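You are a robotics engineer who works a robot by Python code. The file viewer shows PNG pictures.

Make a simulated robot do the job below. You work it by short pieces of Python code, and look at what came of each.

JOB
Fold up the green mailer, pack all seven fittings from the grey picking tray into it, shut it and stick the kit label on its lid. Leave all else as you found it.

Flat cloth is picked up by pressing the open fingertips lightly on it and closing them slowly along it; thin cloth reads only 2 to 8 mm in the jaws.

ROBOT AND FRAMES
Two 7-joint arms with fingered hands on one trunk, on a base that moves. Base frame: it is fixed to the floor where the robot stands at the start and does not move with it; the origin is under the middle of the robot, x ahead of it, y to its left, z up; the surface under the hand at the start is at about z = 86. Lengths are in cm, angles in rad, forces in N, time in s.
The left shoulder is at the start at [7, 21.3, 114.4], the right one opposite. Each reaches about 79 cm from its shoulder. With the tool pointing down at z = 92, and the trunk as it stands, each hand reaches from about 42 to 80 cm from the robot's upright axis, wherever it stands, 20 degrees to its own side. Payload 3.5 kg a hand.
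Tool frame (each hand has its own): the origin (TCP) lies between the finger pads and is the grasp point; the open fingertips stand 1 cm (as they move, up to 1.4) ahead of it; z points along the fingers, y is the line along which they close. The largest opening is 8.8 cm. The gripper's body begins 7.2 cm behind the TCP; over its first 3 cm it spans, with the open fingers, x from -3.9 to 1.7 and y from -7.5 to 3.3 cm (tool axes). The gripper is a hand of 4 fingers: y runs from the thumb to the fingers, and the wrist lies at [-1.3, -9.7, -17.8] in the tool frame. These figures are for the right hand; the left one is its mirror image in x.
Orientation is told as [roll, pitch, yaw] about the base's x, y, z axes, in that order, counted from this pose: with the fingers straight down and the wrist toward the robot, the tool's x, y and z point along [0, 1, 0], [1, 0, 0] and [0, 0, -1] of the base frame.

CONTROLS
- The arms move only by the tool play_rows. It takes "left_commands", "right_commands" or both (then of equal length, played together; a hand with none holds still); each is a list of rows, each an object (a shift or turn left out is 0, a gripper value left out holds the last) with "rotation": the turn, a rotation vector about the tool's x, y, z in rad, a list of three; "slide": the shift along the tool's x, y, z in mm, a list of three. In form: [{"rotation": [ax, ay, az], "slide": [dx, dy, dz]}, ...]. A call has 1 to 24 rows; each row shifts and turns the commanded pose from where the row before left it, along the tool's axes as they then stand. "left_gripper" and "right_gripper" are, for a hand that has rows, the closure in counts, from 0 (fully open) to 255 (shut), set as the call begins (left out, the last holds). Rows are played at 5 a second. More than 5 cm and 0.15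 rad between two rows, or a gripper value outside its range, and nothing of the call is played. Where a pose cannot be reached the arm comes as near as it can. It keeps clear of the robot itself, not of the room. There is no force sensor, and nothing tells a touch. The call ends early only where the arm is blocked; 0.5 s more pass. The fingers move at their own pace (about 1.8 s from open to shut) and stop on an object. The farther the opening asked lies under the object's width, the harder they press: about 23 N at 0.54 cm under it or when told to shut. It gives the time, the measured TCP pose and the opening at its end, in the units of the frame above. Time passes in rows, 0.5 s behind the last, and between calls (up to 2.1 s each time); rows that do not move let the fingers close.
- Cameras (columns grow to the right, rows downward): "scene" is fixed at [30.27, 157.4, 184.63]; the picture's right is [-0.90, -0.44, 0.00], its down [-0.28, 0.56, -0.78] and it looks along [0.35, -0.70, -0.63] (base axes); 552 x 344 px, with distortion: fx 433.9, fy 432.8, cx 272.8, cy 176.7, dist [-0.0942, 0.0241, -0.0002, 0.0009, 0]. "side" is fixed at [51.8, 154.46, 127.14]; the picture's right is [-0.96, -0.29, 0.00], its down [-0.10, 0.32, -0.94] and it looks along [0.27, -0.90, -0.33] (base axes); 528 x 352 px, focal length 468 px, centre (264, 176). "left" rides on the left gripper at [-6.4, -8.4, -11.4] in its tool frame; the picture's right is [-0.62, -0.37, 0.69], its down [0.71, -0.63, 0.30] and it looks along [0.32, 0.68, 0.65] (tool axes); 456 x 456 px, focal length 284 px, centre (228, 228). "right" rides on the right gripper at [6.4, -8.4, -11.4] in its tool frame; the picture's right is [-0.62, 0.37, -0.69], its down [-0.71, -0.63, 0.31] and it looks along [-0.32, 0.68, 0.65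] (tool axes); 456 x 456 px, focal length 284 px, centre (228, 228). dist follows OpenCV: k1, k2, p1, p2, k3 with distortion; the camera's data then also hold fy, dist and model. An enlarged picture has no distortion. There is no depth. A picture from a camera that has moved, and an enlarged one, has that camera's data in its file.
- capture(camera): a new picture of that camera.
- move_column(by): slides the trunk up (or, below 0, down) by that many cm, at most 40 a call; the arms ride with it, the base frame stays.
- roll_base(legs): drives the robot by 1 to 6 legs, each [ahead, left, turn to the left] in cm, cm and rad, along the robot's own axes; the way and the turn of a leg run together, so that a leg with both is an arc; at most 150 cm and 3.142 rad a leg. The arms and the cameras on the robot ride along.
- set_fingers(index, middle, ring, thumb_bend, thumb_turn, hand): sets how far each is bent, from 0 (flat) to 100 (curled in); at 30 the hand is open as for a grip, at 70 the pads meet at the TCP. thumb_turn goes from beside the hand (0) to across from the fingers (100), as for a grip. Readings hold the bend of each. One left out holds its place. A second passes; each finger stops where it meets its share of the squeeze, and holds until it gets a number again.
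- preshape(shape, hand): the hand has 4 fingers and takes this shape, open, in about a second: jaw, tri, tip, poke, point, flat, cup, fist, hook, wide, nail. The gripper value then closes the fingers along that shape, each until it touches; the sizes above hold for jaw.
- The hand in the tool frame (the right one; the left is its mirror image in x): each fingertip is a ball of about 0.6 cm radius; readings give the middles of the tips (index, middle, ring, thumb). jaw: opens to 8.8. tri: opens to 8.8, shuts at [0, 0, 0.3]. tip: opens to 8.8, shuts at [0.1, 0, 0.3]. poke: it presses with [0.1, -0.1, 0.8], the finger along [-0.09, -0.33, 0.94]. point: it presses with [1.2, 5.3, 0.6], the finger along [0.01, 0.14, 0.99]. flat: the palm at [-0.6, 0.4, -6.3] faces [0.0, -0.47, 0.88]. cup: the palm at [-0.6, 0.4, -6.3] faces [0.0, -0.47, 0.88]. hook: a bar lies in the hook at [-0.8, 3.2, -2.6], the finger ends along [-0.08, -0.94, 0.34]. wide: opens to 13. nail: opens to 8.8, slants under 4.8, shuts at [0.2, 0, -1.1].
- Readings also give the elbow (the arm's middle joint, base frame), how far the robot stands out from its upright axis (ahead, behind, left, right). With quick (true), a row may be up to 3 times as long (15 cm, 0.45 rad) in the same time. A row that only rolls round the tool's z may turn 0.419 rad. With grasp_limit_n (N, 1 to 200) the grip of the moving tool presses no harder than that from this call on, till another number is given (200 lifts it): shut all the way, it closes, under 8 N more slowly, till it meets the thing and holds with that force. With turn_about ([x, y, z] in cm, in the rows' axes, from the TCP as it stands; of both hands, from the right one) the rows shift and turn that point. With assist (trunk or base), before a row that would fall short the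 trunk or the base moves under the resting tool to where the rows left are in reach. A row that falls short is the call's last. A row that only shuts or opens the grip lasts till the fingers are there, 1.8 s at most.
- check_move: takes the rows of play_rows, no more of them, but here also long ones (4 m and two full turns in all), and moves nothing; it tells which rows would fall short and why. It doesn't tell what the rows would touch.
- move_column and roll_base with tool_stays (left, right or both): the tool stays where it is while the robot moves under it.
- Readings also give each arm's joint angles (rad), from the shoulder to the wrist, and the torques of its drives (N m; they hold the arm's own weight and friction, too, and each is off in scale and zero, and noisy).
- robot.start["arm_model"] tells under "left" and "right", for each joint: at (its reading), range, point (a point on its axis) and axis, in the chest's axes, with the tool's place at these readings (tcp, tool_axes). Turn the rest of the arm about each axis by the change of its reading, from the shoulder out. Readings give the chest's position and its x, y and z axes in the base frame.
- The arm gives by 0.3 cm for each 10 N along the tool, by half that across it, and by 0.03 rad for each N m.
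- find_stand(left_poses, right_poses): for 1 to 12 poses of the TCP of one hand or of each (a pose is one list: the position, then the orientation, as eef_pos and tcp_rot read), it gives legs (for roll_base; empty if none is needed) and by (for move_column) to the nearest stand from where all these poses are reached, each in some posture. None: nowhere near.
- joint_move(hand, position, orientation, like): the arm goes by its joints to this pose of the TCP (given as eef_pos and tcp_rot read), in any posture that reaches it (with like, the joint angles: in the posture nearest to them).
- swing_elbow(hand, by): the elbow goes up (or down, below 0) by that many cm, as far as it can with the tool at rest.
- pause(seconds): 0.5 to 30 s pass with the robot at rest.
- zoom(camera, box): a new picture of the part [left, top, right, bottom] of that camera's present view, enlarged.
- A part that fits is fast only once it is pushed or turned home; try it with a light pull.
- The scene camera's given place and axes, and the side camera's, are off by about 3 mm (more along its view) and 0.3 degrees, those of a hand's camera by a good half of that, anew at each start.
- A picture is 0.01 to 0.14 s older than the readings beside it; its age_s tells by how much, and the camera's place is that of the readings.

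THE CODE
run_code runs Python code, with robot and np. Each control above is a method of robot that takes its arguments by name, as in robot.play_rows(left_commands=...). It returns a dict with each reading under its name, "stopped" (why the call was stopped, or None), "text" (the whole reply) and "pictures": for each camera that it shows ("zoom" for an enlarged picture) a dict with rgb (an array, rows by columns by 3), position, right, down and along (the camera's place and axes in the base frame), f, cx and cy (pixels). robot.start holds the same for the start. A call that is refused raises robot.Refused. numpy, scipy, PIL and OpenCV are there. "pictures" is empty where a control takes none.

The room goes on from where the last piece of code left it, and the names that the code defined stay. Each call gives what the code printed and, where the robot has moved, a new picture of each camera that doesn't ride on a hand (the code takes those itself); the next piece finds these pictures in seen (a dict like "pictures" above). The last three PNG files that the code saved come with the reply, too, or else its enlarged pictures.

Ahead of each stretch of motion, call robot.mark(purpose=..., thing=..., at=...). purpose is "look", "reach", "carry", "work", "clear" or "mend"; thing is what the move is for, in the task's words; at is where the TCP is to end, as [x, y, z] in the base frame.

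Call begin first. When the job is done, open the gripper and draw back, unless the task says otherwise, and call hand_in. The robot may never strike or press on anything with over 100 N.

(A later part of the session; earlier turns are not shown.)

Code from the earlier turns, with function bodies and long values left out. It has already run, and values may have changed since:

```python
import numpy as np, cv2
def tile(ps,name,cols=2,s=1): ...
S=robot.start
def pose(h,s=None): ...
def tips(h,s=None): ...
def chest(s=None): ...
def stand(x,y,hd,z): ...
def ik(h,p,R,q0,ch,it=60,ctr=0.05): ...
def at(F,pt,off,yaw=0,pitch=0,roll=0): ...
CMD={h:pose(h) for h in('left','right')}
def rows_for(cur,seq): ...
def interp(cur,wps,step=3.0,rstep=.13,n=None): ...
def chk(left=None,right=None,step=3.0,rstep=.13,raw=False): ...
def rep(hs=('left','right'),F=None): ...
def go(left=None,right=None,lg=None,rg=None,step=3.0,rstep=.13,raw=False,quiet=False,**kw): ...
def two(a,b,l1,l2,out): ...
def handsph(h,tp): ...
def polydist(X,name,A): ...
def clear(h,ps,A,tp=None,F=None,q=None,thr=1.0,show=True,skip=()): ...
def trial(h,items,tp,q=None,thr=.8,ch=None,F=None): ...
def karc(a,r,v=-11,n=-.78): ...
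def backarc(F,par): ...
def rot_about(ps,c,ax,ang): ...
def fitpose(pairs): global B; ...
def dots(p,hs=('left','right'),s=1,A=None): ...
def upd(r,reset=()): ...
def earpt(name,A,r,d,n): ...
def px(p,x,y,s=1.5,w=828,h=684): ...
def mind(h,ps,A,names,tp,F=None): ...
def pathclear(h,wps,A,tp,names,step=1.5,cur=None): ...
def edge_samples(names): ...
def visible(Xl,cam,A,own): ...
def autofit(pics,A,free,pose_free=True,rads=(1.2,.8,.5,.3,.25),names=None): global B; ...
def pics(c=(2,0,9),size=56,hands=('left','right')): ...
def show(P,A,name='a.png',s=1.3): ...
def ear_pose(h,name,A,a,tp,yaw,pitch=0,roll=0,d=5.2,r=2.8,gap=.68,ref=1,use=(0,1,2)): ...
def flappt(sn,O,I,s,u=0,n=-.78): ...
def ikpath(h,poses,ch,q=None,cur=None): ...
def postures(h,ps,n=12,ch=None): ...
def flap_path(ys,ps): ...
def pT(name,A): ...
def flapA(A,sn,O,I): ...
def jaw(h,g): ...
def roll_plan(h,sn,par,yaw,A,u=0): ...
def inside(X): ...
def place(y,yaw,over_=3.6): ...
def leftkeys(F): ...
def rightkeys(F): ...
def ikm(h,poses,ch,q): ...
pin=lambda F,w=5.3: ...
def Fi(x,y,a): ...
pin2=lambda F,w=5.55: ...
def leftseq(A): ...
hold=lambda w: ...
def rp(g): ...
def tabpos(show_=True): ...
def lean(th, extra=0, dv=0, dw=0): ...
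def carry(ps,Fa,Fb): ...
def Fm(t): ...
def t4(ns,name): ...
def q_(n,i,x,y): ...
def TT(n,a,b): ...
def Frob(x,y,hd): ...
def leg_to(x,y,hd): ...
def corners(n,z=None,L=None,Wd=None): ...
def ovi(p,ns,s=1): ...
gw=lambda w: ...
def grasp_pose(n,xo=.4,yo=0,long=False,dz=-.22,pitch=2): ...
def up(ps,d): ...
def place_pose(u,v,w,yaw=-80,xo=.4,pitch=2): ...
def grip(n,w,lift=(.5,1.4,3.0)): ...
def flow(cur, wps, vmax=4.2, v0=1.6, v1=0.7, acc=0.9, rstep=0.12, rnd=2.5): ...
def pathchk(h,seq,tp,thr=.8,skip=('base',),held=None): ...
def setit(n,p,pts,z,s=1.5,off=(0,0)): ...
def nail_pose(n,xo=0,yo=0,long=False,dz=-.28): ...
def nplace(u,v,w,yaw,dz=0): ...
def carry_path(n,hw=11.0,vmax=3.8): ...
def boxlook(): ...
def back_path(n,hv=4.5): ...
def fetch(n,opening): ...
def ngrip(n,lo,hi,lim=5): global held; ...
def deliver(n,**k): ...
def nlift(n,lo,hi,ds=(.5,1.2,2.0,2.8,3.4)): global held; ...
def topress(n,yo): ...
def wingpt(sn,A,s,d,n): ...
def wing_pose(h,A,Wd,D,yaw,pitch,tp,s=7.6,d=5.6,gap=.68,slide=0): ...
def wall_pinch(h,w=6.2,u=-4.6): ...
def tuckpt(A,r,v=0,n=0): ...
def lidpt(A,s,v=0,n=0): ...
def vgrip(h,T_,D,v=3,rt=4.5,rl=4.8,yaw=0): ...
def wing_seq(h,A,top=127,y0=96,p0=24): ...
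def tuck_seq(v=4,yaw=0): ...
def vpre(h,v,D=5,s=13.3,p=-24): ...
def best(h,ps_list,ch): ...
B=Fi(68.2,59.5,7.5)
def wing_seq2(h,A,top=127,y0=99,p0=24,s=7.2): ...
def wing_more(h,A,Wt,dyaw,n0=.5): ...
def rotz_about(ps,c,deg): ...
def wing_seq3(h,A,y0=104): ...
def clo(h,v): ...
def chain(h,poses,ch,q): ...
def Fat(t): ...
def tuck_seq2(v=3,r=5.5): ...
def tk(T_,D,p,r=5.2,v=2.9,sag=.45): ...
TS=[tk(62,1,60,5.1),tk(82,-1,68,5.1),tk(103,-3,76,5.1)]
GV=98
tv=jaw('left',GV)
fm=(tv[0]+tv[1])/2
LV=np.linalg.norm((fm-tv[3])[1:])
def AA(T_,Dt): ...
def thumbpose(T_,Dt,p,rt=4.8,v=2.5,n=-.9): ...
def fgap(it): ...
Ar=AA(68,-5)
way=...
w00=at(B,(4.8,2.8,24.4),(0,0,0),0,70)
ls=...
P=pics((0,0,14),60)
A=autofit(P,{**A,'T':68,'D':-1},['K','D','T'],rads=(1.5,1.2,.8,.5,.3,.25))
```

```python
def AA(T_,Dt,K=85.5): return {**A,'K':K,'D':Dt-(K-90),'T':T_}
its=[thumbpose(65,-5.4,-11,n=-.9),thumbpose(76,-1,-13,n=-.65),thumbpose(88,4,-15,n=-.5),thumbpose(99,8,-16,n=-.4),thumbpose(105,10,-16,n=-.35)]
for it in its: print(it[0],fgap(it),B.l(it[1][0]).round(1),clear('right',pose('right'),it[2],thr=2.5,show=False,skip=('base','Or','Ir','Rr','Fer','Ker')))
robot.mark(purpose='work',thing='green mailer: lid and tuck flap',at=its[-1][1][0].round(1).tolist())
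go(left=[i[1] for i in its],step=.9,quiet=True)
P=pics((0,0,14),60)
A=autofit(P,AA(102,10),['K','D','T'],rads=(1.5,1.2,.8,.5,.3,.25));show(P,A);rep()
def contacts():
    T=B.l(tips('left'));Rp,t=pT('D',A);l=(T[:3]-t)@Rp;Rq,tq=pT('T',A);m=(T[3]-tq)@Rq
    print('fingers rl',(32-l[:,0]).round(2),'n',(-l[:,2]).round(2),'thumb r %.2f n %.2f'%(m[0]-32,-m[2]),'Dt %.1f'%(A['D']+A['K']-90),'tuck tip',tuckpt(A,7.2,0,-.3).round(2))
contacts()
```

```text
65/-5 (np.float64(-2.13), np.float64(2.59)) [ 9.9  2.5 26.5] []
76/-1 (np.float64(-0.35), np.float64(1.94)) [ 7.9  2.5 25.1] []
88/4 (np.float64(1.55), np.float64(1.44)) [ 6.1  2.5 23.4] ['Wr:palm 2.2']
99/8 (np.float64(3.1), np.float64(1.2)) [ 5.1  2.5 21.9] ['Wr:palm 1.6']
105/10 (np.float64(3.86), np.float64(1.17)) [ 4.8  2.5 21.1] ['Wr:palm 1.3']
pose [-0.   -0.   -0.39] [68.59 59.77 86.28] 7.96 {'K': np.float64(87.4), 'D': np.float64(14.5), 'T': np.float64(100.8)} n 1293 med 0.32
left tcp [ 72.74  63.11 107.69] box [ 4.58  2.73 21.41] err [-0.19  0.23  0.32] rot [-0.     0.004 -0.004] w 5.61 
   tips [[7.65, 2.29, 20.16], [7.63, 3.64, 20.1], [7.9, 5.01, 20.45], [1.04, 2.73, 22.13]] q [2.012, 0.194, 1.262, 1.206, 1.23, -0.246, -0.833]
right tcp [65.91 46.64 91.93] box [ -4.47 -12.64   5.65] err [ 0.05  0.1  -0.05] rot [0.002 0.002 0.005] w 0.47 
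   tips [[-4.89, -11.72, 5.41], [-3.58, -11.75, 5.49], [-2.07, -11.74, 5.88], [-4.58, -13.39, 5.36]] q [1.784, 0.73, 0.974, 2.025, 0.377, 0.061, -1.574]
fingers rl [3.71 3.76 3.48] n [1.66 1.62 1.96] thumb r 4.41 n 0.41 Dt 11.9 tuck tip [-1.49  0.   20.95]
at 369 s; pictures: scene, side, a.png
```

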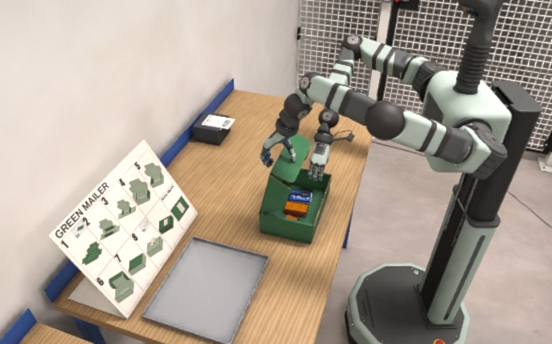

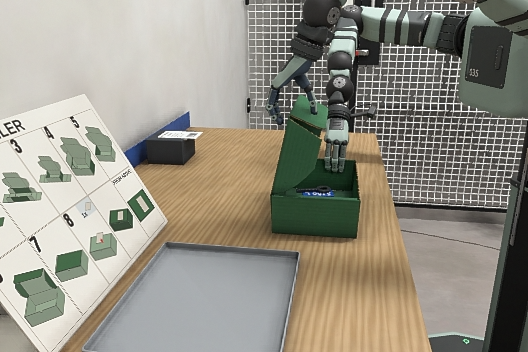

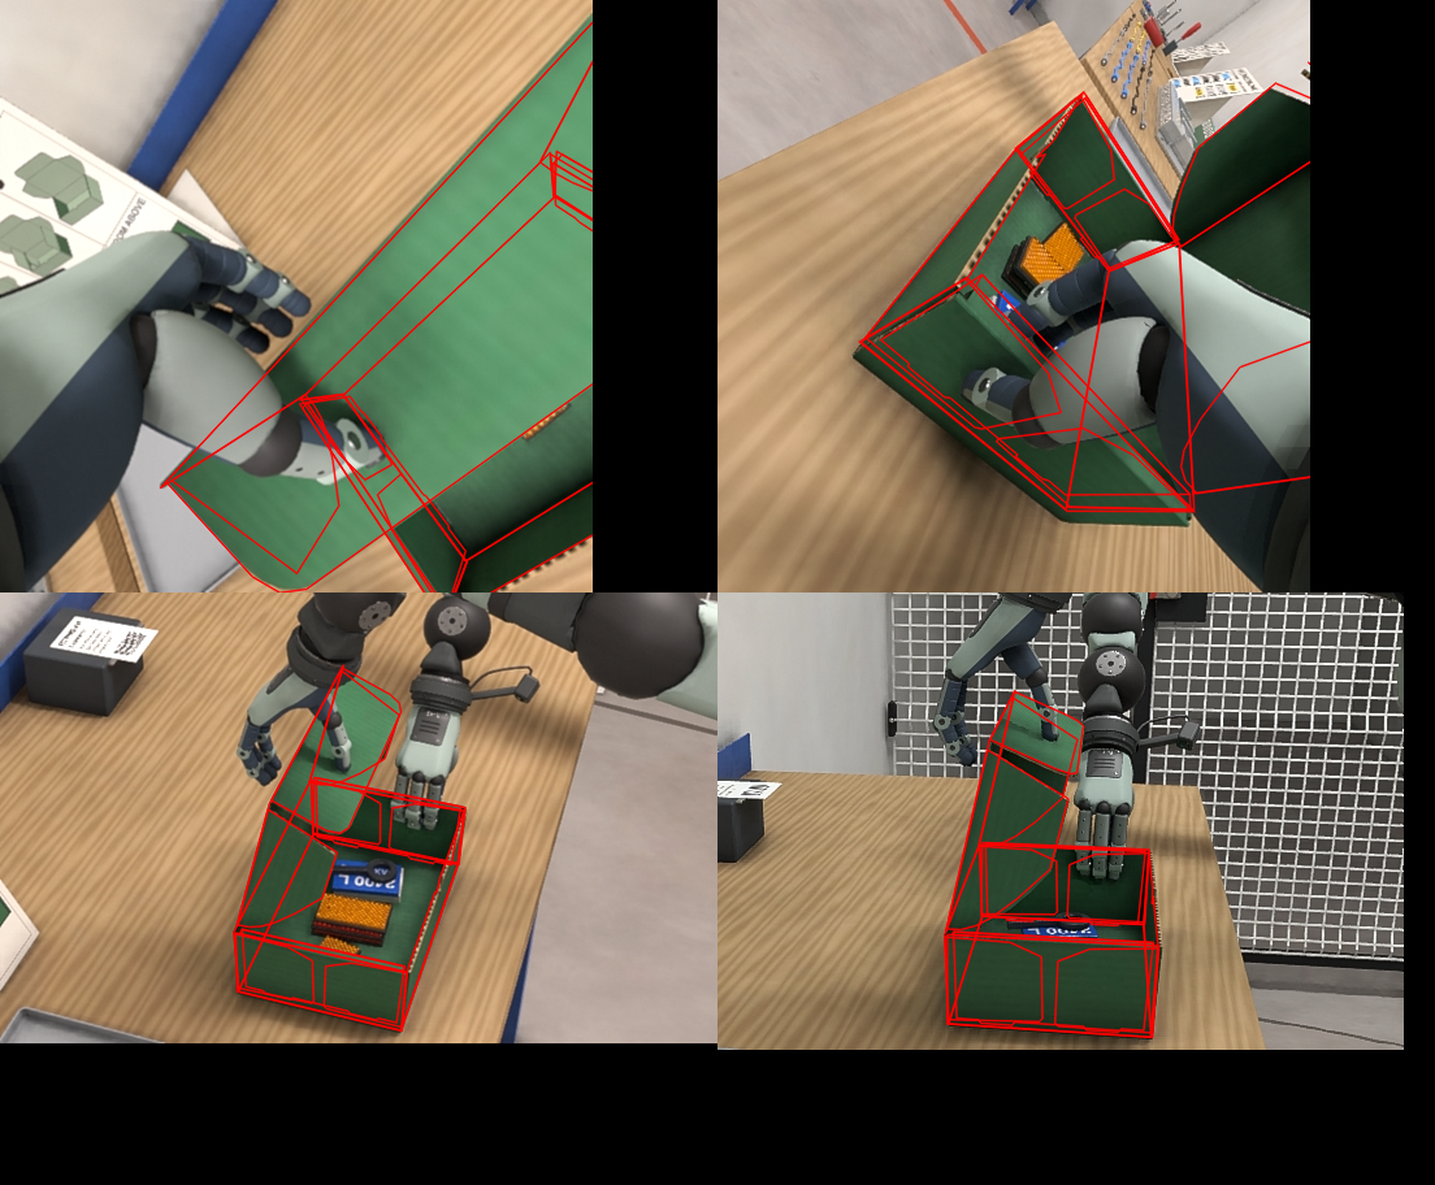

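```python
go(left=[(CMD['left'][0]+B.R@np.array([-.45,0,-.35]),CMD['left'][1])]*2,lg=138,raw=True,quiet=True)
P=pics((0,0,14),60)
A=autofit(P,{**A,'T':106},['K','D','T'],rads=(1.0,.8,.5,.3,.25));show(P,A);rep(['left']);contacts();print(S['left_bend'])
```

```text
pose [0.03 0.   0.16] [68.61 59.78 86.28] 8.12 {'K': np.float64(88.7), 'D': np.float64(13.7), 'T': np.float64(105.8)} n 1289 med 0.34
left tcp [ 72.42  62.84 107.46] box [ 4.2   2.49 21.18] err [-0.1   0.01  0.44] rot [-0.001  0.005 -0.003] w 5.0 
   tips [[6.69, 2.02, 20.15], [6.77, 3.41, 20.08], [6.61, 4.75, 20.54], [0.82, 2.61, 21.84]] q [2.009, 0.209, 1.269, 1.244, 1.23, -0.23, -0.812]
fingers rl [3.57 3.66 3.18] n [1.02 1.07 1.02] thumb r 4.37 n 0.55 Dt 12.4 tuck tip [-1.55  0.   20.28]
[51.0, 50.0, 53.0, 44.0, 100.0]
at 370 s; pictures: scene, side, a.png
```

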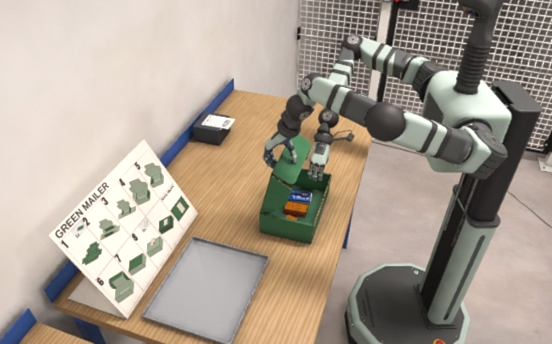

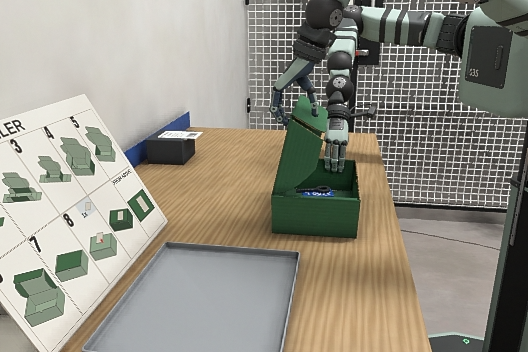

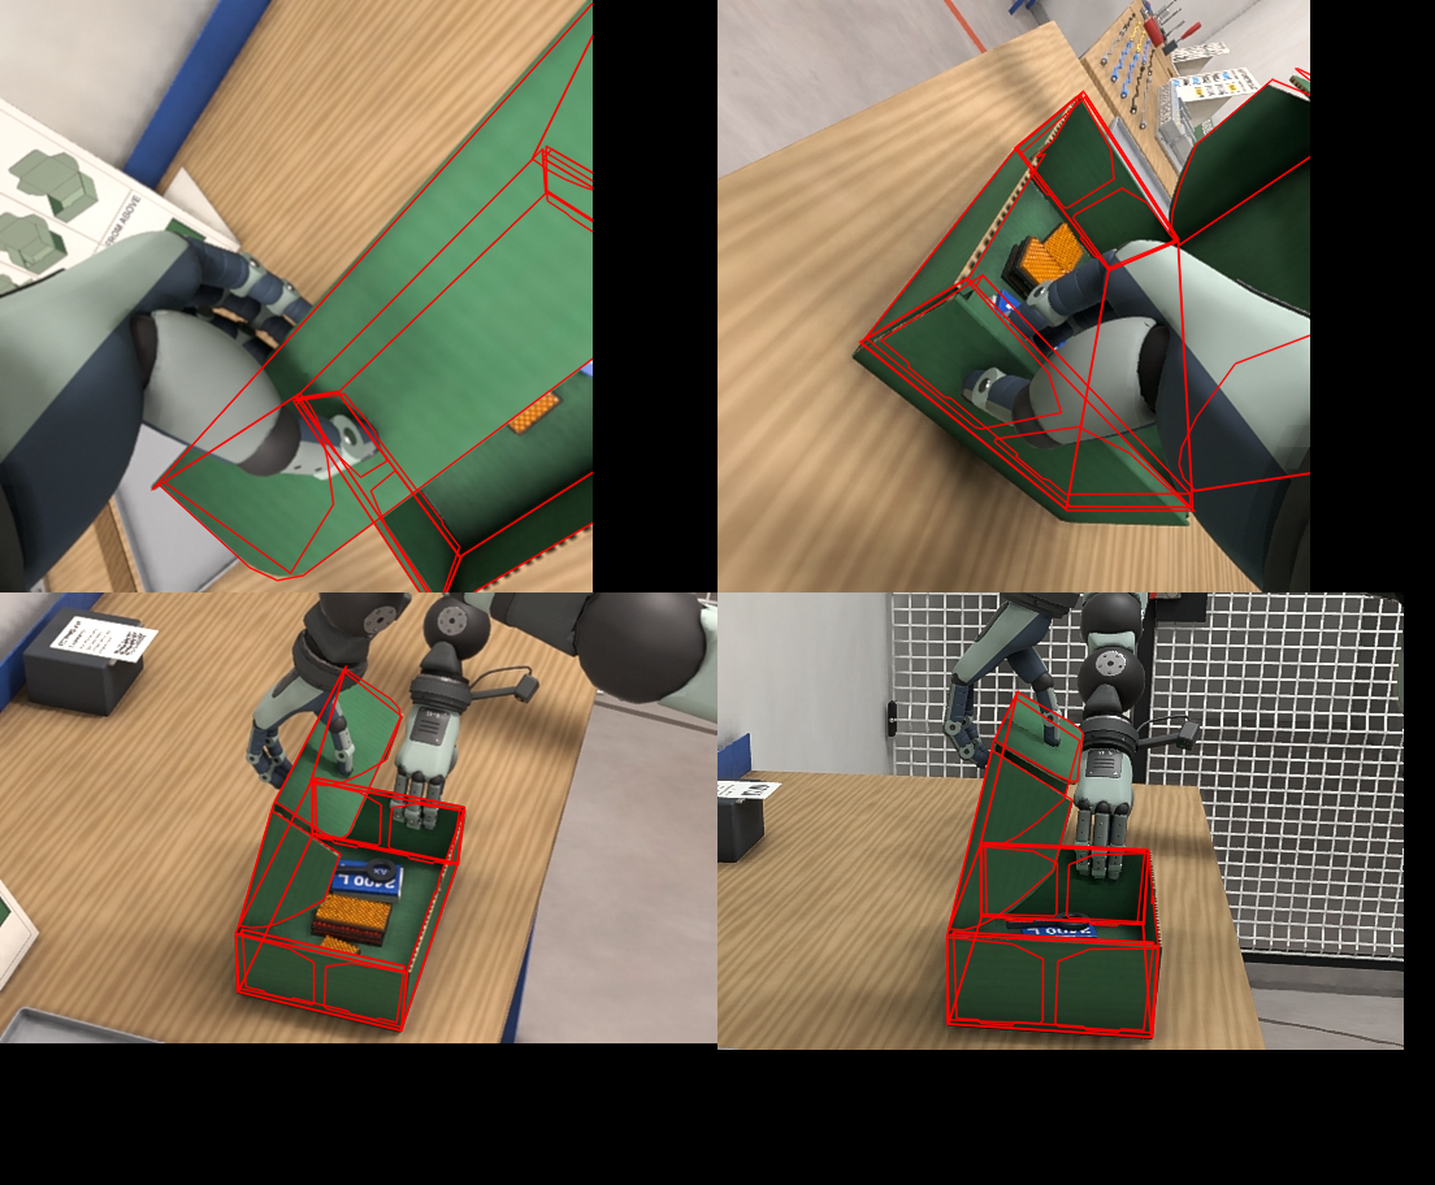

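```python
R1=(CMD['right'][0]+B.R@np.array([-1.5,0,1.8]),CMD['right'][1]);R2=(CMD['right'][0]+B.R@np.array([-2.6,-.6,4.8]),CMD['right'][1]);R3=at(B,(-6.5,-22,12.5),(0,0,0),84,14)
rs=flow(CMD['right'],[R1,R2,R3],vmax=3,v0=1.2,v1=1.2,rnd=1.0)
pathchk('right',rs,jaw('right',170),thr=1.3)
for p_ in rs: print(B.l(p_[0]).round(1),clear('right',p_,A,jaw('right',170),thr=1.0,show=False))
def hinge(A): return lidpt(A,0,0,0)
def arc(ps,A,dD,dK=0,extra=(0,0,0)):
    A2={**A,'K':A['K']+dK,'D':A['D']+dD-dK};Ra,ta=pT('D',A);Rb,tb=pT('D',A2);Rr=Rb@Ra.T
    return (B.w(Rr@(B.l(ps[0])-ta)+tb+np.array(extra)),B.R@Rr@B.R.T@ps[1]),A2
Dt=A['D']+A['K']-90
its=[(str(d),)+arc(CMD['left'],A,d-Dt,dK=1.5) for d in (25,40,52,60,68,72)]
trial('left',its,S['left_fingertips'],thr=1.0)
for i in its: print(i[0],tuckpt(i[2],7.2,0,-.3).round(2),B.l(i[1][0]+i[1][1]@np.array(S['left_fingertips'][3])).round(2))
print(chk(left=[i[1] for i in its])['stopped'])
```

```text
7 rows, ik 0.20 {'Fer:ringT': 1.2, 'Or:thT': 1.3, 'Rr:ringT': 1.0, 'Ir:ringT': 0.5, 'F:idxT': 0.9, 'Rr:midT': 0.6, 'Ir:midT': 0.6}
[ -5.5 -12.7   6.8] ['Ir:ringT 0.5']
[ -6.5 -13.    8.6] ['F:idxT 0.9', 'Rr:midT 0.6', 'Ir:midT 0.6']
[ -7.1 -14.2  10.7] []
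[ -6.9 -16.7  11.3] []
[ -6.7 -19.   11.8] []
[ -6.6 -20.7  12.2] []
[ -6.5 -22.   12.5] []
25 ik 0.0/0.49 ['D:ringT 0.3', 'T:thT -0.7']
40 ik 0.0/0.41 ['D:ringT 0.3', 'T:thT -0.7']
52 ik 0.0/0.24 ['D:ringT 0.3', 'T:thT -0.7']
60 ik 0.0/0.19 ['D:ringT 0.3', 'T:thT -0.7']
68 ik 0.0/0.23 ['D:ringT 0.3', 'T:thT -0.7']
72 ik 0.0/0.26 ['F:thT 0.4', 'D:ringT 0.3', 'T:thT -0.7']
25 [-4.24  0.   17.83] [-2.07  2.59 19.44]
40 [-6.41  0.   14.27] [-4.73  2.59 16.4 ]
52 [-7.44  0.   11.1 ] [-6.24  2.59 13.53]
60 [-7.74  0.    8.89] [-6.89  2.59 11.47]
68 [-7.74  0.    6.67] [-7.26  2.59  9.33]
72 [-7.62  0.    5.56] [-7.33  2.59  8.25]
check 8 rows: left hand would fall short: row 7 (row 7: the arm can't take that pose from this posture; short by 1.4 cm and 0.105 rad; another posture of the arm reaches the last pose; with assist the robot looks for a place from which the rows are in reach)
left fingertips at the last pose, as now bent (base frame): [[65.4, 61.5, 98.9], [65.3, 62.9, 98.8], [64.7, 64.3, 98.9], [61.0, 61.5, 94.9]]
None
at 370 s; pictures: scene, side
```

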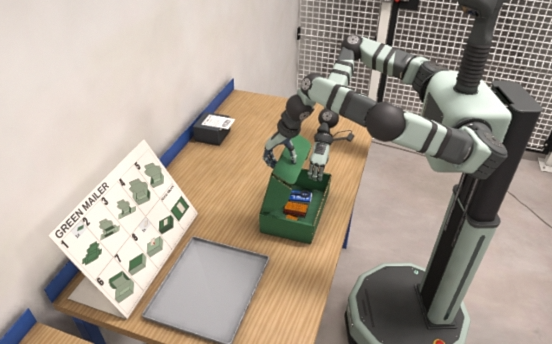

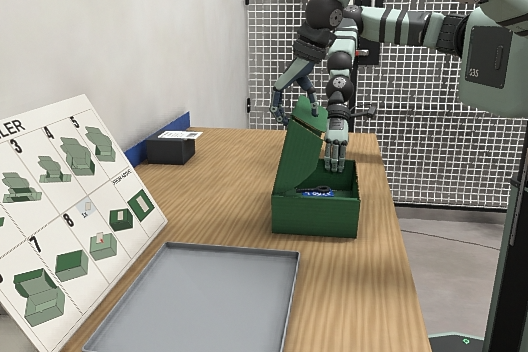

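```python
fine=[arc(CMD['left'],A,d-Dt,dK=1.5*min(1,(d-Dt)/20))[0] for d in np.arange(16,74,3.5)]
r=robot.check_move(left_commands=rows_for(CMD['left'],fine));print(r['text'][:400])
q=np.array(S['left_joint angles'])
for p_ in fine[::2]:
    q,e,m,pts=ik('left',*p_,q,chest(),30);print(B.l(p_[0]).round(1),q.round(2),round(m,2))
print(robot.start['arm_model']['left']['range'],S['chest position'],S['trunk travel left (down, up)'])
x0,y0,h0=S['robot x, y, heading']
for back,dz in [(0,0),(0,6),(5,0),(8,0),(5,6)]:
    ch=stand(x0-back*np.cos(h0),y0-back*np.sin(h0),h0,S['chest position'][2]+dz);print(back,dz,chain('left',[CMD['left']]+fine[::3],ch,np.array(S['left_joint angles']))[0])
```

```text
left hand would fall short: row 14 (row 14: the arm can't take that pose from this posture; short by 0.5 cm and 0.035 rad; another posture of the arm reaches the last pose; with assist the robot looks for a place from which the rows are in reach)
left fingertips at the last pose, as now bent (base frame): [[65.4, 61.5, 98.8], [65.3, 62.9, 98.7], [64.7, 64.2, 98.9], [61.0, 61.4, 94.8]]
[ 3.5  2.5 20.5] [ 2.12  0.25  1.08  1.44  1.01 -0.24 -0.64] 0.46
[ 1.9  2.5 19.8] [ 2.16  0.36  1.05  1.69  0.9  -0.04 -0.52] 0.56
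[ 0.4  2.5 18.9] [ 2.17  0.45  1.04  1.89  0.85  0.17 -0.46] 0.61
[-0.9  2.5 17.9] [ 2.14  0.52  1.03  2.05  0.81  0.4  -0.44] 0.46
[-2.1  2.5 16.7] [ 2.08  0.59  1.02  2.17  0.76  0.64 -0.46] 0.34
[-3.1  2.5 15.4] [ 1.98  0.67  1.    2.27  0.62  0.88 -0.6 ] 0.25
[-3.9  2.5 14. ] [ 1.86  0.76  0.86  2.32  0.03  1.08 -1.15] 0.19
[-4.6  2.5 12.4] [ 1.56  0.71  0.71  2.3  -1.1   1.04 -2.16] 0.21
[-5.1  2.5 10.8] [ 1.03  0.8   1.15  2.25 -1.2   0.79 -2.58] 0.26
[[-1.15192, 2.96706], [-0.40143, 2.56563], [-2.56563, 2.56563], [0.03491, 2.51327], [-1.46608, 1.46608], [-2.00713, 2.00713], [-3.00197, 3.00197]] [24.46, 32.68, 121.25] [-77.7, 6.3]
0 0 [0.47, 0.56, 0.63, 0.48, 0.3, 0.21, 0.25]
0 6 [0.51, 0.59, 0.68, 0.5, 0.36, 0.32, 0.27]
5 0 [0.39, 0.5, 0.66, 0.7, 0.5, 0.39, 0.42]
8 0 [0.25, 0.38, 0.65, 0.81, 0.63, 0.51, 0.52]
5 6 [0.43, 0.53, 0.71, 0.72, 0.55, 0.49, 0.37]
at 370 s; pictures: scene, side
```

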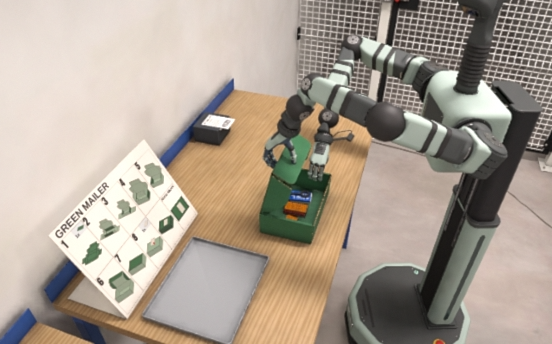

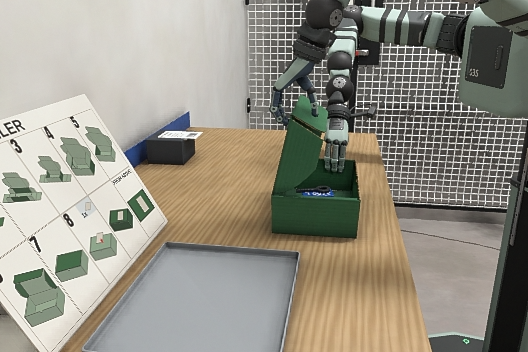

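```python
hv=np.array([np.cos(h0),np.sin(h0),0]);lv=np.array([-np.sin(h0),np.cos(h0),0])
def emu(d,rows):
    L=[(CMD['left'][0]+d*k,CMD['left'][1]) for k in (.5,1)]+[(p[0]+d,p[1]) for p in rows]
    return robot.check_move(left_commands=rows_for(CMD['left'],L))['text'].split('\n')[0][:130]
for back,right,dz in [(0,0,6),(4,0,0),(6,0,0),(8,0,0),(10,0,0),(5,5,0),(0,8,0),(7,0,-6)]:
    print(back,right,dz,emu(hv*back+lv*right-np.array([0,0,dz]),fine))
```

```text
0 0 6 every row is in reach
4 0 0 every row is in reach
6 0 0 every row is in reach
8 0 0 every row is in reach
10 0 0 every row is in reach
5 5 0 every row is in reach
0 8 0 every row is in reach
7 0 -6 every row is in reach
at 370 s; pictures: scene, side
```

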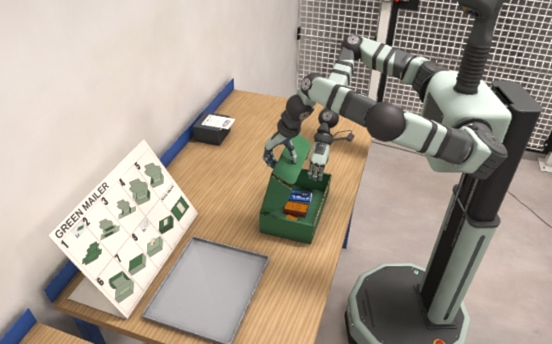

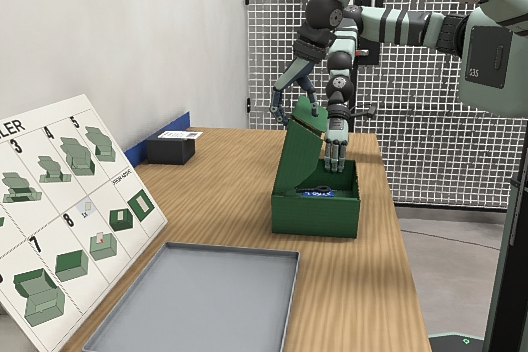

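```python
R3=at(B,(-6.5,-22,10.5),(0,0,0),84,14)
rs=[CMD['right']]+flow(CMD['right'],[R1,R2,at(B,(-7,-17.5,11),(0,0,0),85,9),R3],vmax=3,v0=1.2,v1=1.2,rnd=1.0)
ls=[CMD['left']]*5+[arc(CMD['left'],A,d-Dt,dK=1.5*min(1,(d-Dt)/20))[0] for d in (14.5,18,22.5,27.5,32.5,37,40.5,42)]
rs+=[rs[-1]]*(len(ls)-len(rs));print(len(rs),len(ls));Aex=arc(CMD['left'],A,42-Dt,1.5)[1]
robot.mark(purpose='work',thing='green mailer: lid',at=fine[-2][0].round(1).tolist())
go(left=ls,right=rs,rg=170,raw=True,quiet=True)
P=pics((0,0,10),50)
A=autofit(P,Aex,['K','D','T'],rads=(1.2,.8,.5,.3,.25));show(P,A);rep(['left']);contacts()
```

```text
13 13
pose [-0.03  0.15 -0.05] [68.56 59.92 86.28] 8.07 {'K': np.float64(90.5), 'D': np.float64(39.8), 'T': np.float64(112.2)} n 1380 med 0.38
left tcp [ 66.33  61.93 103.71] box [-1.92  2.3  17.43] err [-0.19 -0.04  0.38] rot [ 0.001  0.005 -0.001] w 4.08 
   tips [[0.46, 1.79, 17.78], [0.44, 3.15, 17.76], [0.21, 4.64, 17.92], [-4.7, 2.32, 16.55]] q [1.927, 0.641, 1.285, 2.14, 0.977, 0.599, -0.492]
fingers rl [3.43 3.43 3.16] n [0.61 0.58 0.52] thumb r 4.21 n 0.60 Dt 40.3 tuck tip [-5.82  0.   13.75]
at 374 s; pictures: scene, side, a.png
```

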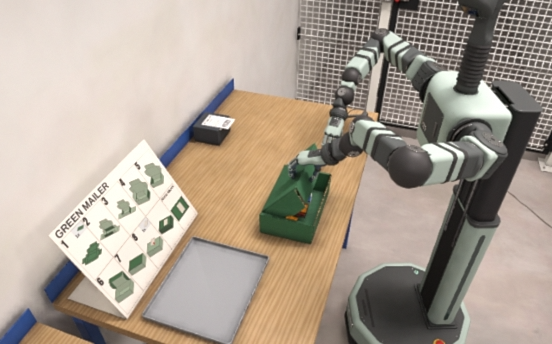

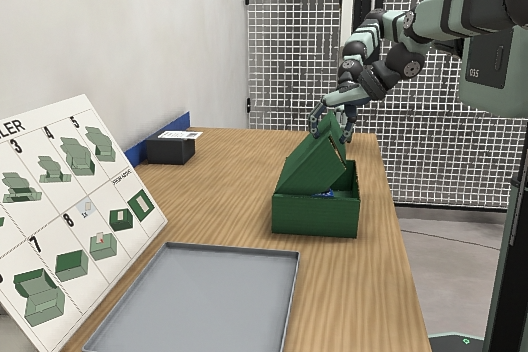

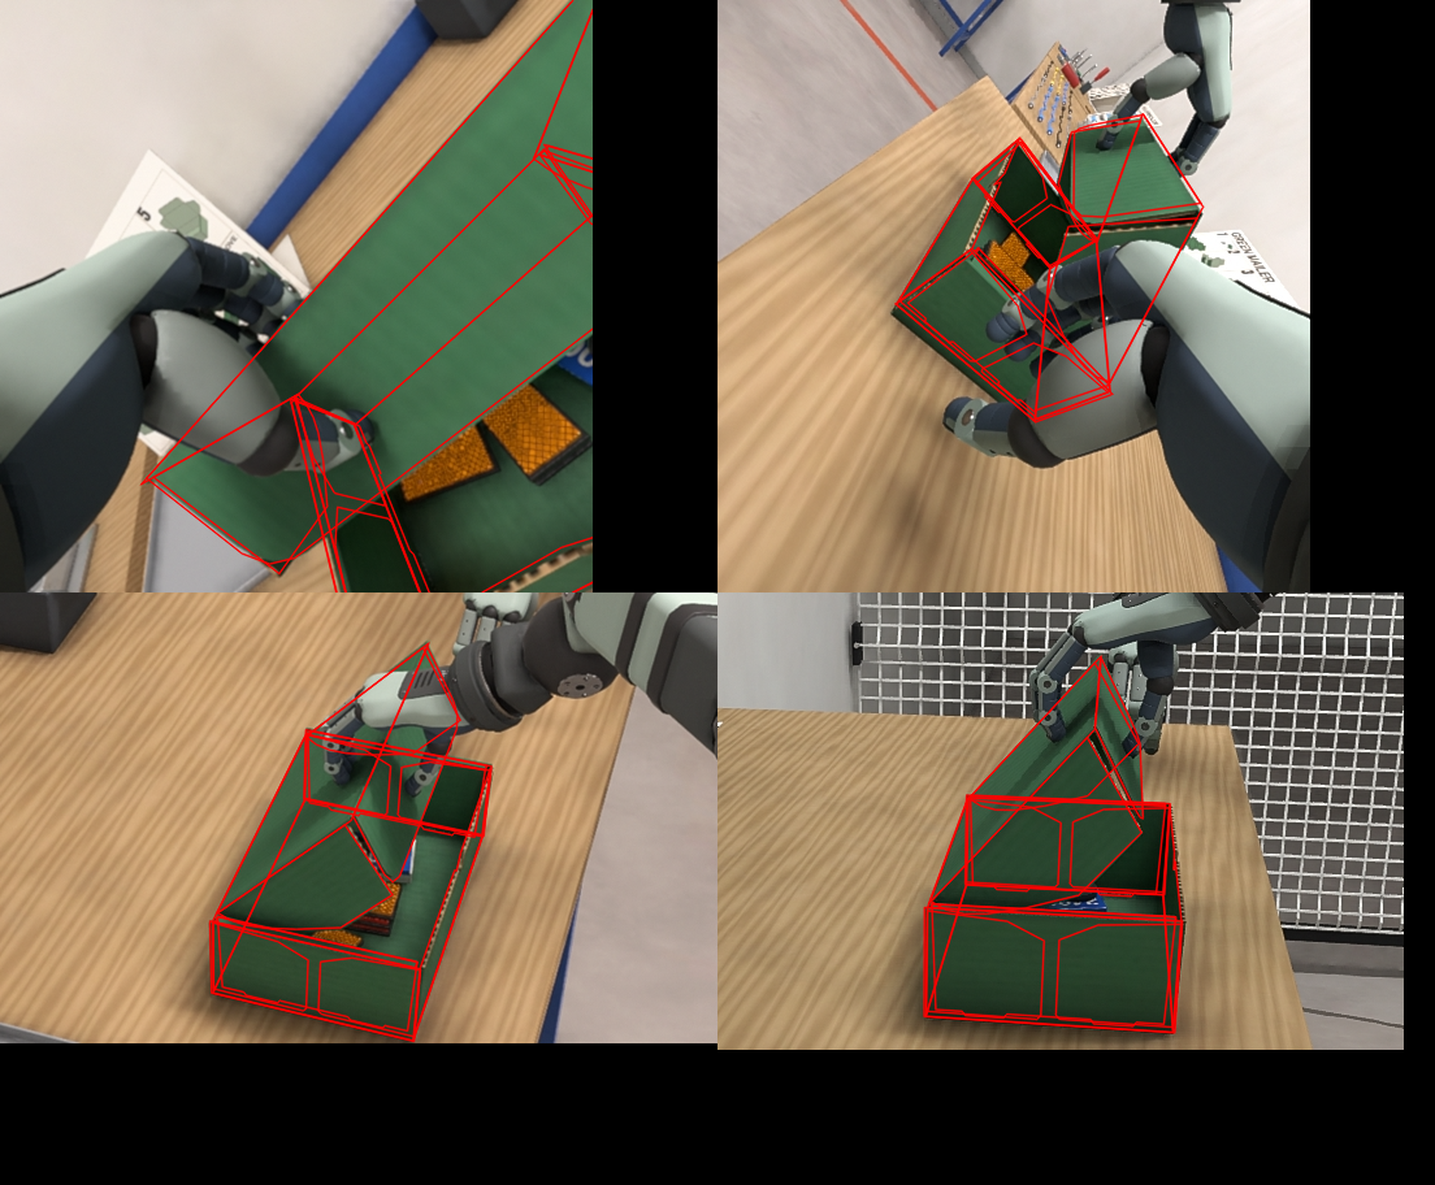

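```python
pb=pose('left')
r=upd(robot.move_column(by=5.8,tool_stays='left'),reset=('right',));print(r['stopped'],S['chest position'],(pose('left')[0]-pb[0]).round(2))
Dt=A['D']+A['K']-90
fine=[arc(CMD['left'],A,d-Dt)[0] for d in np.arange(44,73,3.5)]
print(robot.check_move(left_commands=rows_for(CMD['left'],fine))['text'][:200])
ls=[arc(CMD['left'],A,d-Dt)[0] for d in (43.5,48,52.5,56.5,59)];Aex=arc(CMD['left'],A,59-Dt)[1]
go(left=ls,raw=True,quiet=True)
P=pics((0,0,8),42)
A=autofit(P,Aex,['K','D','T','F'],rads=(1.0,.8,.5,.3,.25));show(P,A);rep(['left']);contacts()
```

```text
None [24.46, 32.66, 127.29] [ 0.04  0.17 -0.17]
every row is in reach
left fingertips at the last pose, as now bent (base frame): [[65.0, 61.4, 98.3], [64.8, 62.8, 98.4], [64.3, 64.1, 98.4], [61.2, 61.3, 94.5]]
pose [ 0.4  -0.41  0.5 ] [69.01 59.57 86.28] 8.57 {'K': np.float64(91.3), 'D': np.float64(58.2), 'T': np.float64(109.8), 'F': np.float64(89.4)} n 1312 med 0.32
left tcp [ 64.13  61.64 100.01] box [-4.52  2.77 13.73] err [ 0.03 -0.01  0.33] rot [-0.002  0.004 -0.003] w 4.06 
   tips [[-2.3, 2.23, 14.77], [-2.3, 3.66, 14.68], [-2.63, 5.1, 14.88], [-7.02, 2.66, 11.81]] q [1.449, 0.726, 0.803, 2.204, -0.885, 1.023, -2.016]
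fingers rl [3.57 3.61 3.23] n [0.76 0.68 0.68] thumb r 4.28 n 0.48 Dt 59.5 tuck tip [-7.39  0.    8.91]
at 378 s; pictures: scene, side, a.png
```

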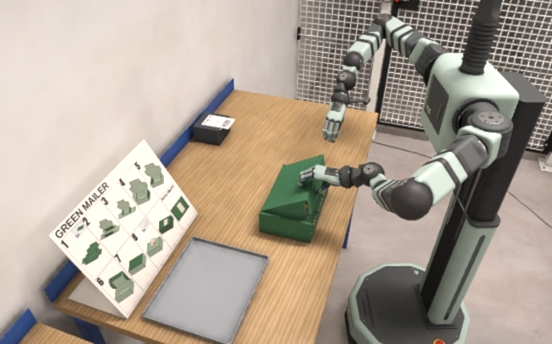

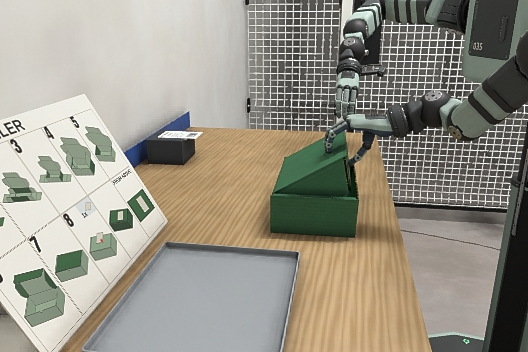

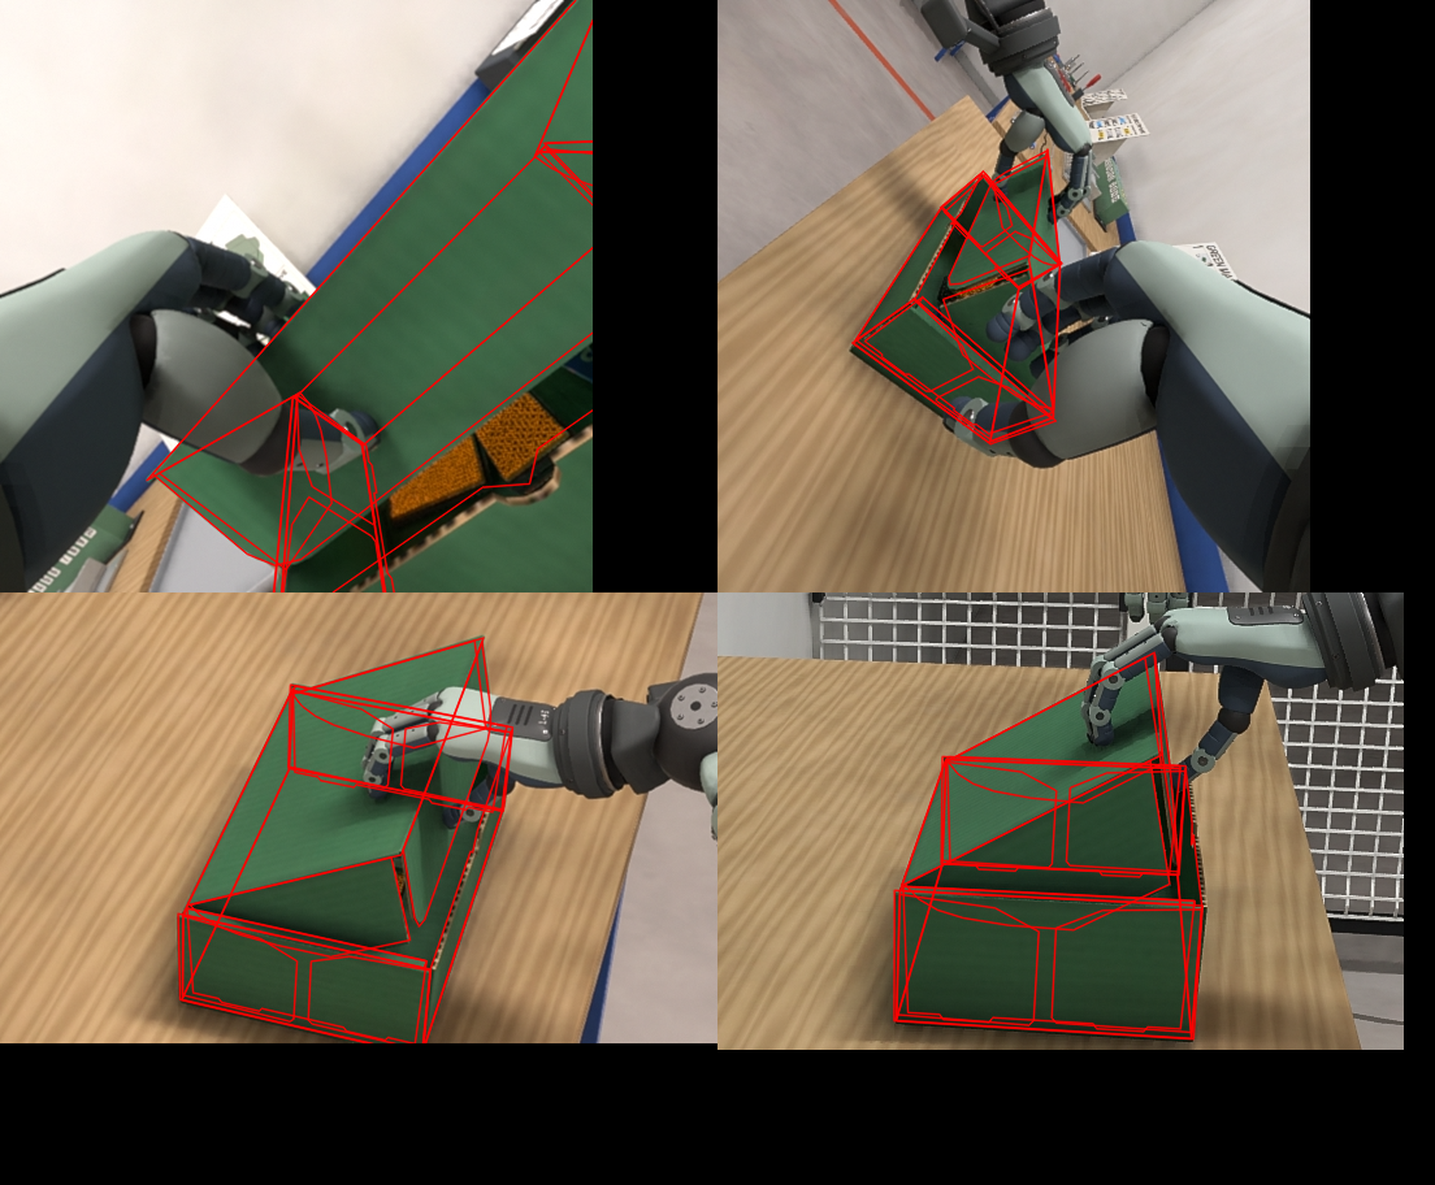

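```python
Dt=A['D']+A['K']-90
ls=[arc(CMD['left'],A,d-Dt)[0] for d in (62,65,68,69.5)];Aex=arc(CMD['left'],A,69.5-Dt)[1]
go(left=ls,raw=True,quiet=True)
P=pics((0,0,7),38)
A=autofit(P,Aex,['K','D','T','F'],rads=(.8,.5,.3,.25));tile(P,'a.png',2,1.3);rep(['left']);contacts()
```

```text
pose [ 0.23  0.05 -0.46] [69.23 59.65 86.28] 8.1 {'K': np.float64(91.6), 'D': np.float64(68.7), 'T': np.float64(108.4), 'F': np.float64(89.2)} n 1193 med 0.34
left tcp [63.32 61.73 97.57] box [-5.56  2.89 11.29] err [0.02 0.2  0.16] rot [0.    0.003 0.003] w 4.1 
   tips [[-3.55, 2.38, 12.7], [-3.56, 3.8, 12.62], [-3.89, 5.19, 12.86], [-7.68, 2.87, 9.01]] q [1.138, 0.663, 0.84, 2.075, -1.379, 0.764, -2.45]
fingers rl [3.49 3.51 3.12] n [0.73 0.64 0.76] thumb r 4.20 n 0.50 Dt 70.3 tuck tip [-7.54  0.    6.  ]
at 379 s; pictures: scene, side, a.png
```

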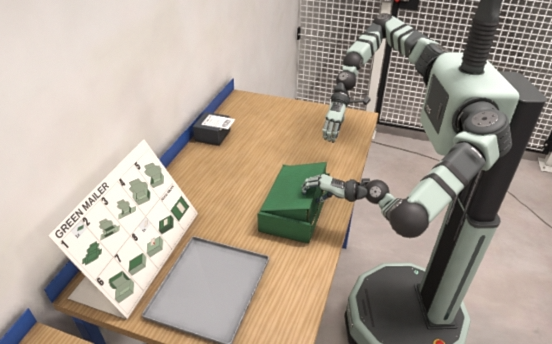

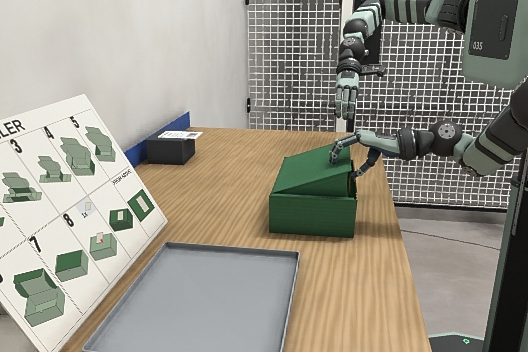

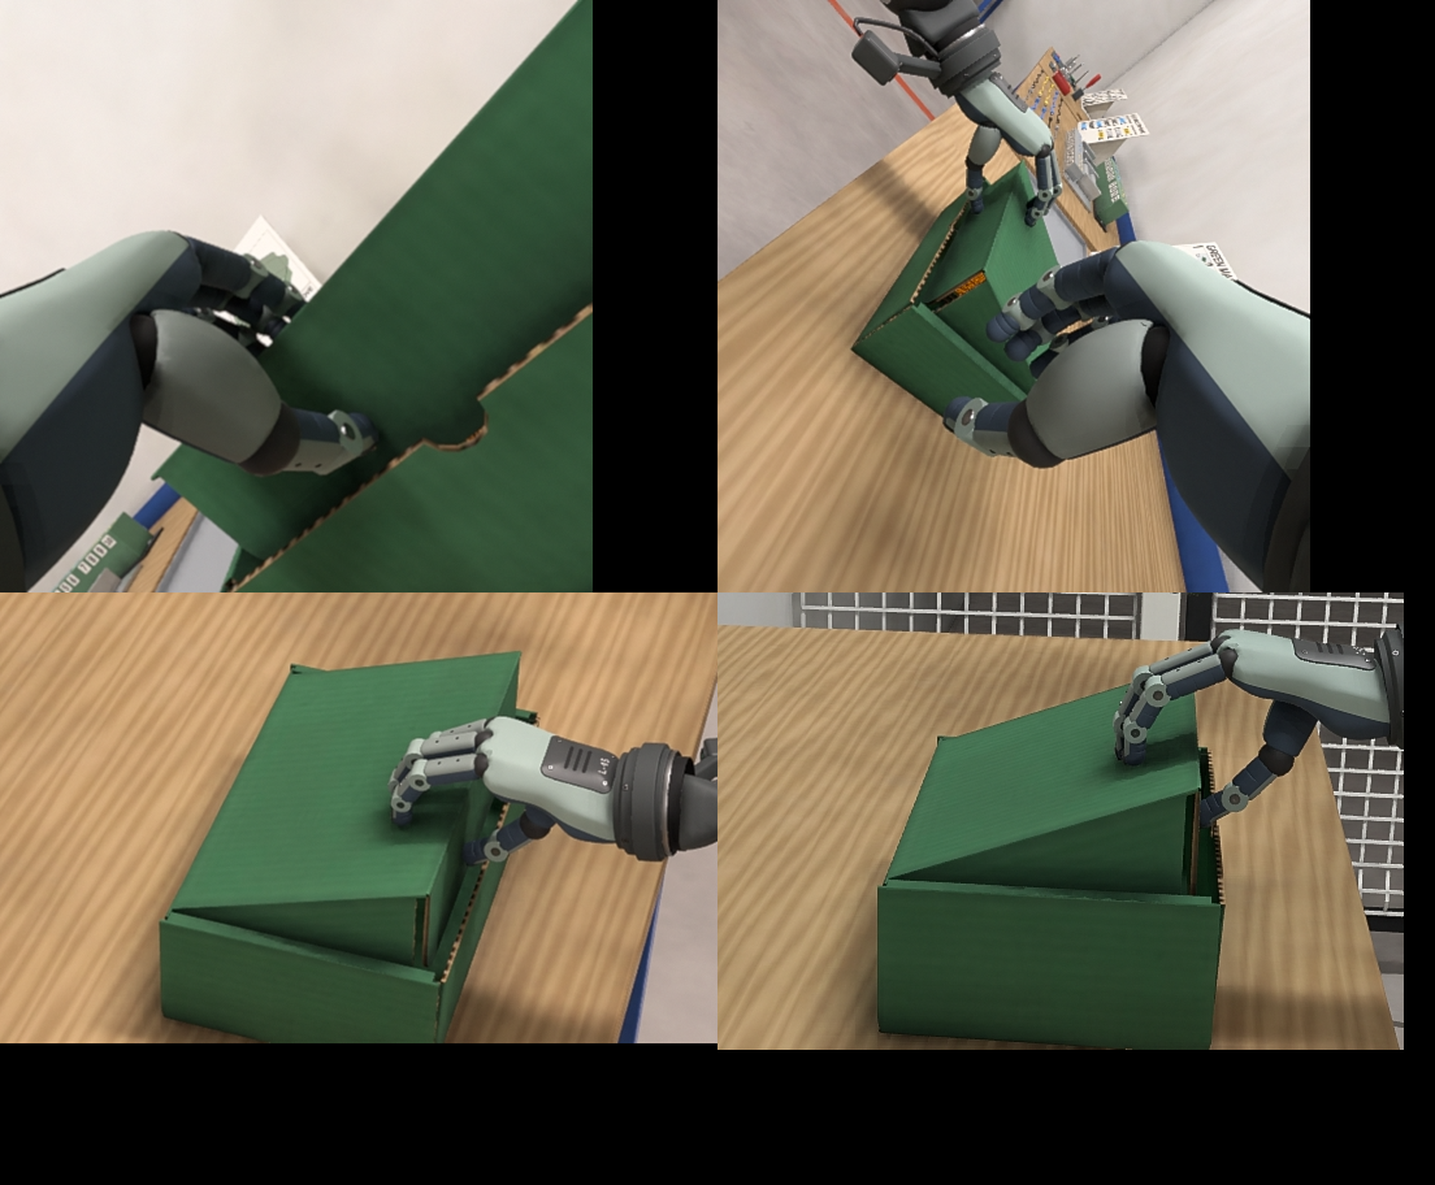

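```python
tpn=np.array(S['left_fingertips']);fm2=(tpn[0]+tpn[1])/2;print(tpn.round(2).tolist())
Rp,t=pT('D',A);l0=(B.l(CMD['left'][0]+CMD['left'][1]@fm2)-t)@Rp;print(l0, np.degrees(np.arctan2((B.R.T@CMD['left'][1])[0,2],-(B.R.T@CMD['left'][1])[2,2])))
def presspose(Dt,p,ds):
    A2={**A,'D':Dt-(A['K']-90),'T':min(105,180-Dt-5)};return (str(Dt),at(B,lidpt(A2,l0[0]-16+ds,l0[1],l0[2]),fm2,0,p),A2)
its=[presspose(*x) for x in [(71,30,-.12),(74,17,-.28),(81,5,-.45),(88,-3,-.55),(93.5,-4,-.6)]]
trial('left',its,tpn,thr=1.0)
ls=interp(CMD['left'],[i[1] for i in its],.9,.085);print(len(ls))
print(robot.check_move(left_commands=rows_for(CMD['left'],ls))['text'][:300])
```

```text
[[-0.53, 2.44, 0.3], [0.9, 2.38, 0.36], [2.29, 2.3, -0.04], [0.0, -3.1, 0.27]]
[28.47029922  2.88764029 -0.52950177] 42.28557643249376
71 ik 0.0/0.35 ['D:midT -0.3', 'T:thT 0.1']
74 ik 0.0/0.33 ['D:midT -0.3', 'T:thT 0.5']
81 ik 0.0/0.43 ['D:midT -0.3', 'T:thT 0.6']
88 ik 0.0/0.53 ['F:thT 0.9', 'D:midT -0.3', 'T:thT 0.8']
93.5 ik 0.0/0.56 ['F:thT 0.3', 'D:midT -0.3']
11
every row is in reach
left fingertips at the last pose, as now bent (base frame): [[65.0, 61.4, 94.0], [64.8, 62.8, 93.9], [64.5, 64.1, 94.3], [59.5, 61.1, 94.4]]
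at 379 s; pictures: scene, side
```

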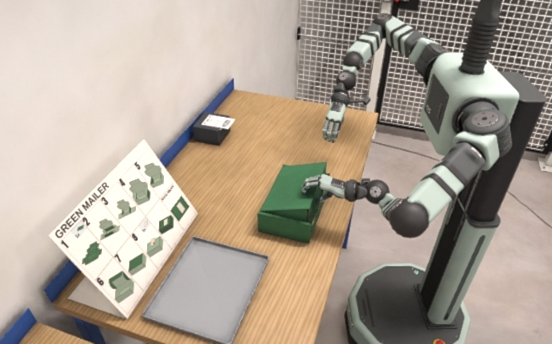

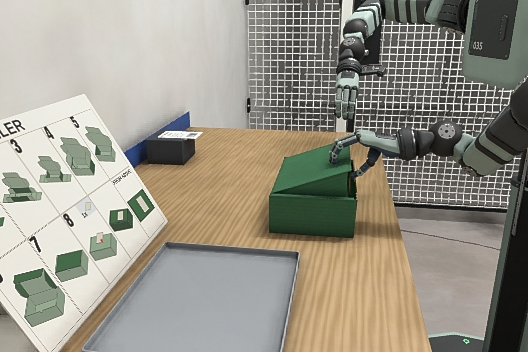

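```python
its=[presspose(*x) for x in [(71,30,-.12),(74,17,-.28),(81,4,-.45),(88,-6,-.55),(92.5,-9,-.6)]]
ls=interp(CMD['left'],[i[1] for i in its],.9,.09)
robot.mark(purpose='work',thing='green mailer: lid',at=ls[-1][0].round(1).tolist())
go(left=ls,raw=True,quiet=True)
P=pics((0,0,6),38)
A=autofit(P,{**A,'D':90,'K':90,'T':90},['K','D','F'],rads=(.8,.5,.3,.25));tile(P,'a.png',2,1.3);rep(['left']);contacts()
```

```text
pose [-0.01  0.06 -0.21] [69.22 59.71 86.28] 7.89 {'K': np.float64(91.7), 'D': np.float64(89.3), 'F': np.float64(89.4)} n 1311 med 0.41
left tcp [62.73 61.37 95.02] box [-6.2   2.54  8.74] err [ 0.04 -0.08  0.23] rot [-0.005 -0.005  0.002] w 3.98 
   tips [[-3.67, 2.06, 8.06], [-3.66, 3.44, 8.03], [-3.56, 4.89, 8.34], [-8.88, 2.55, 8.85]] q [1.637, 0.539, 1.23, 1.909, 0.983, 0.464, -0.614]
fingers rl [4.36 4.37 4.48] n [0.45 0.42 0.73] thumb r -1.32 n 0.84 Dt 90.9 tuck tip [-8.21  0.    0.34]
at 382 s; pictures: scene, side, a.png
```

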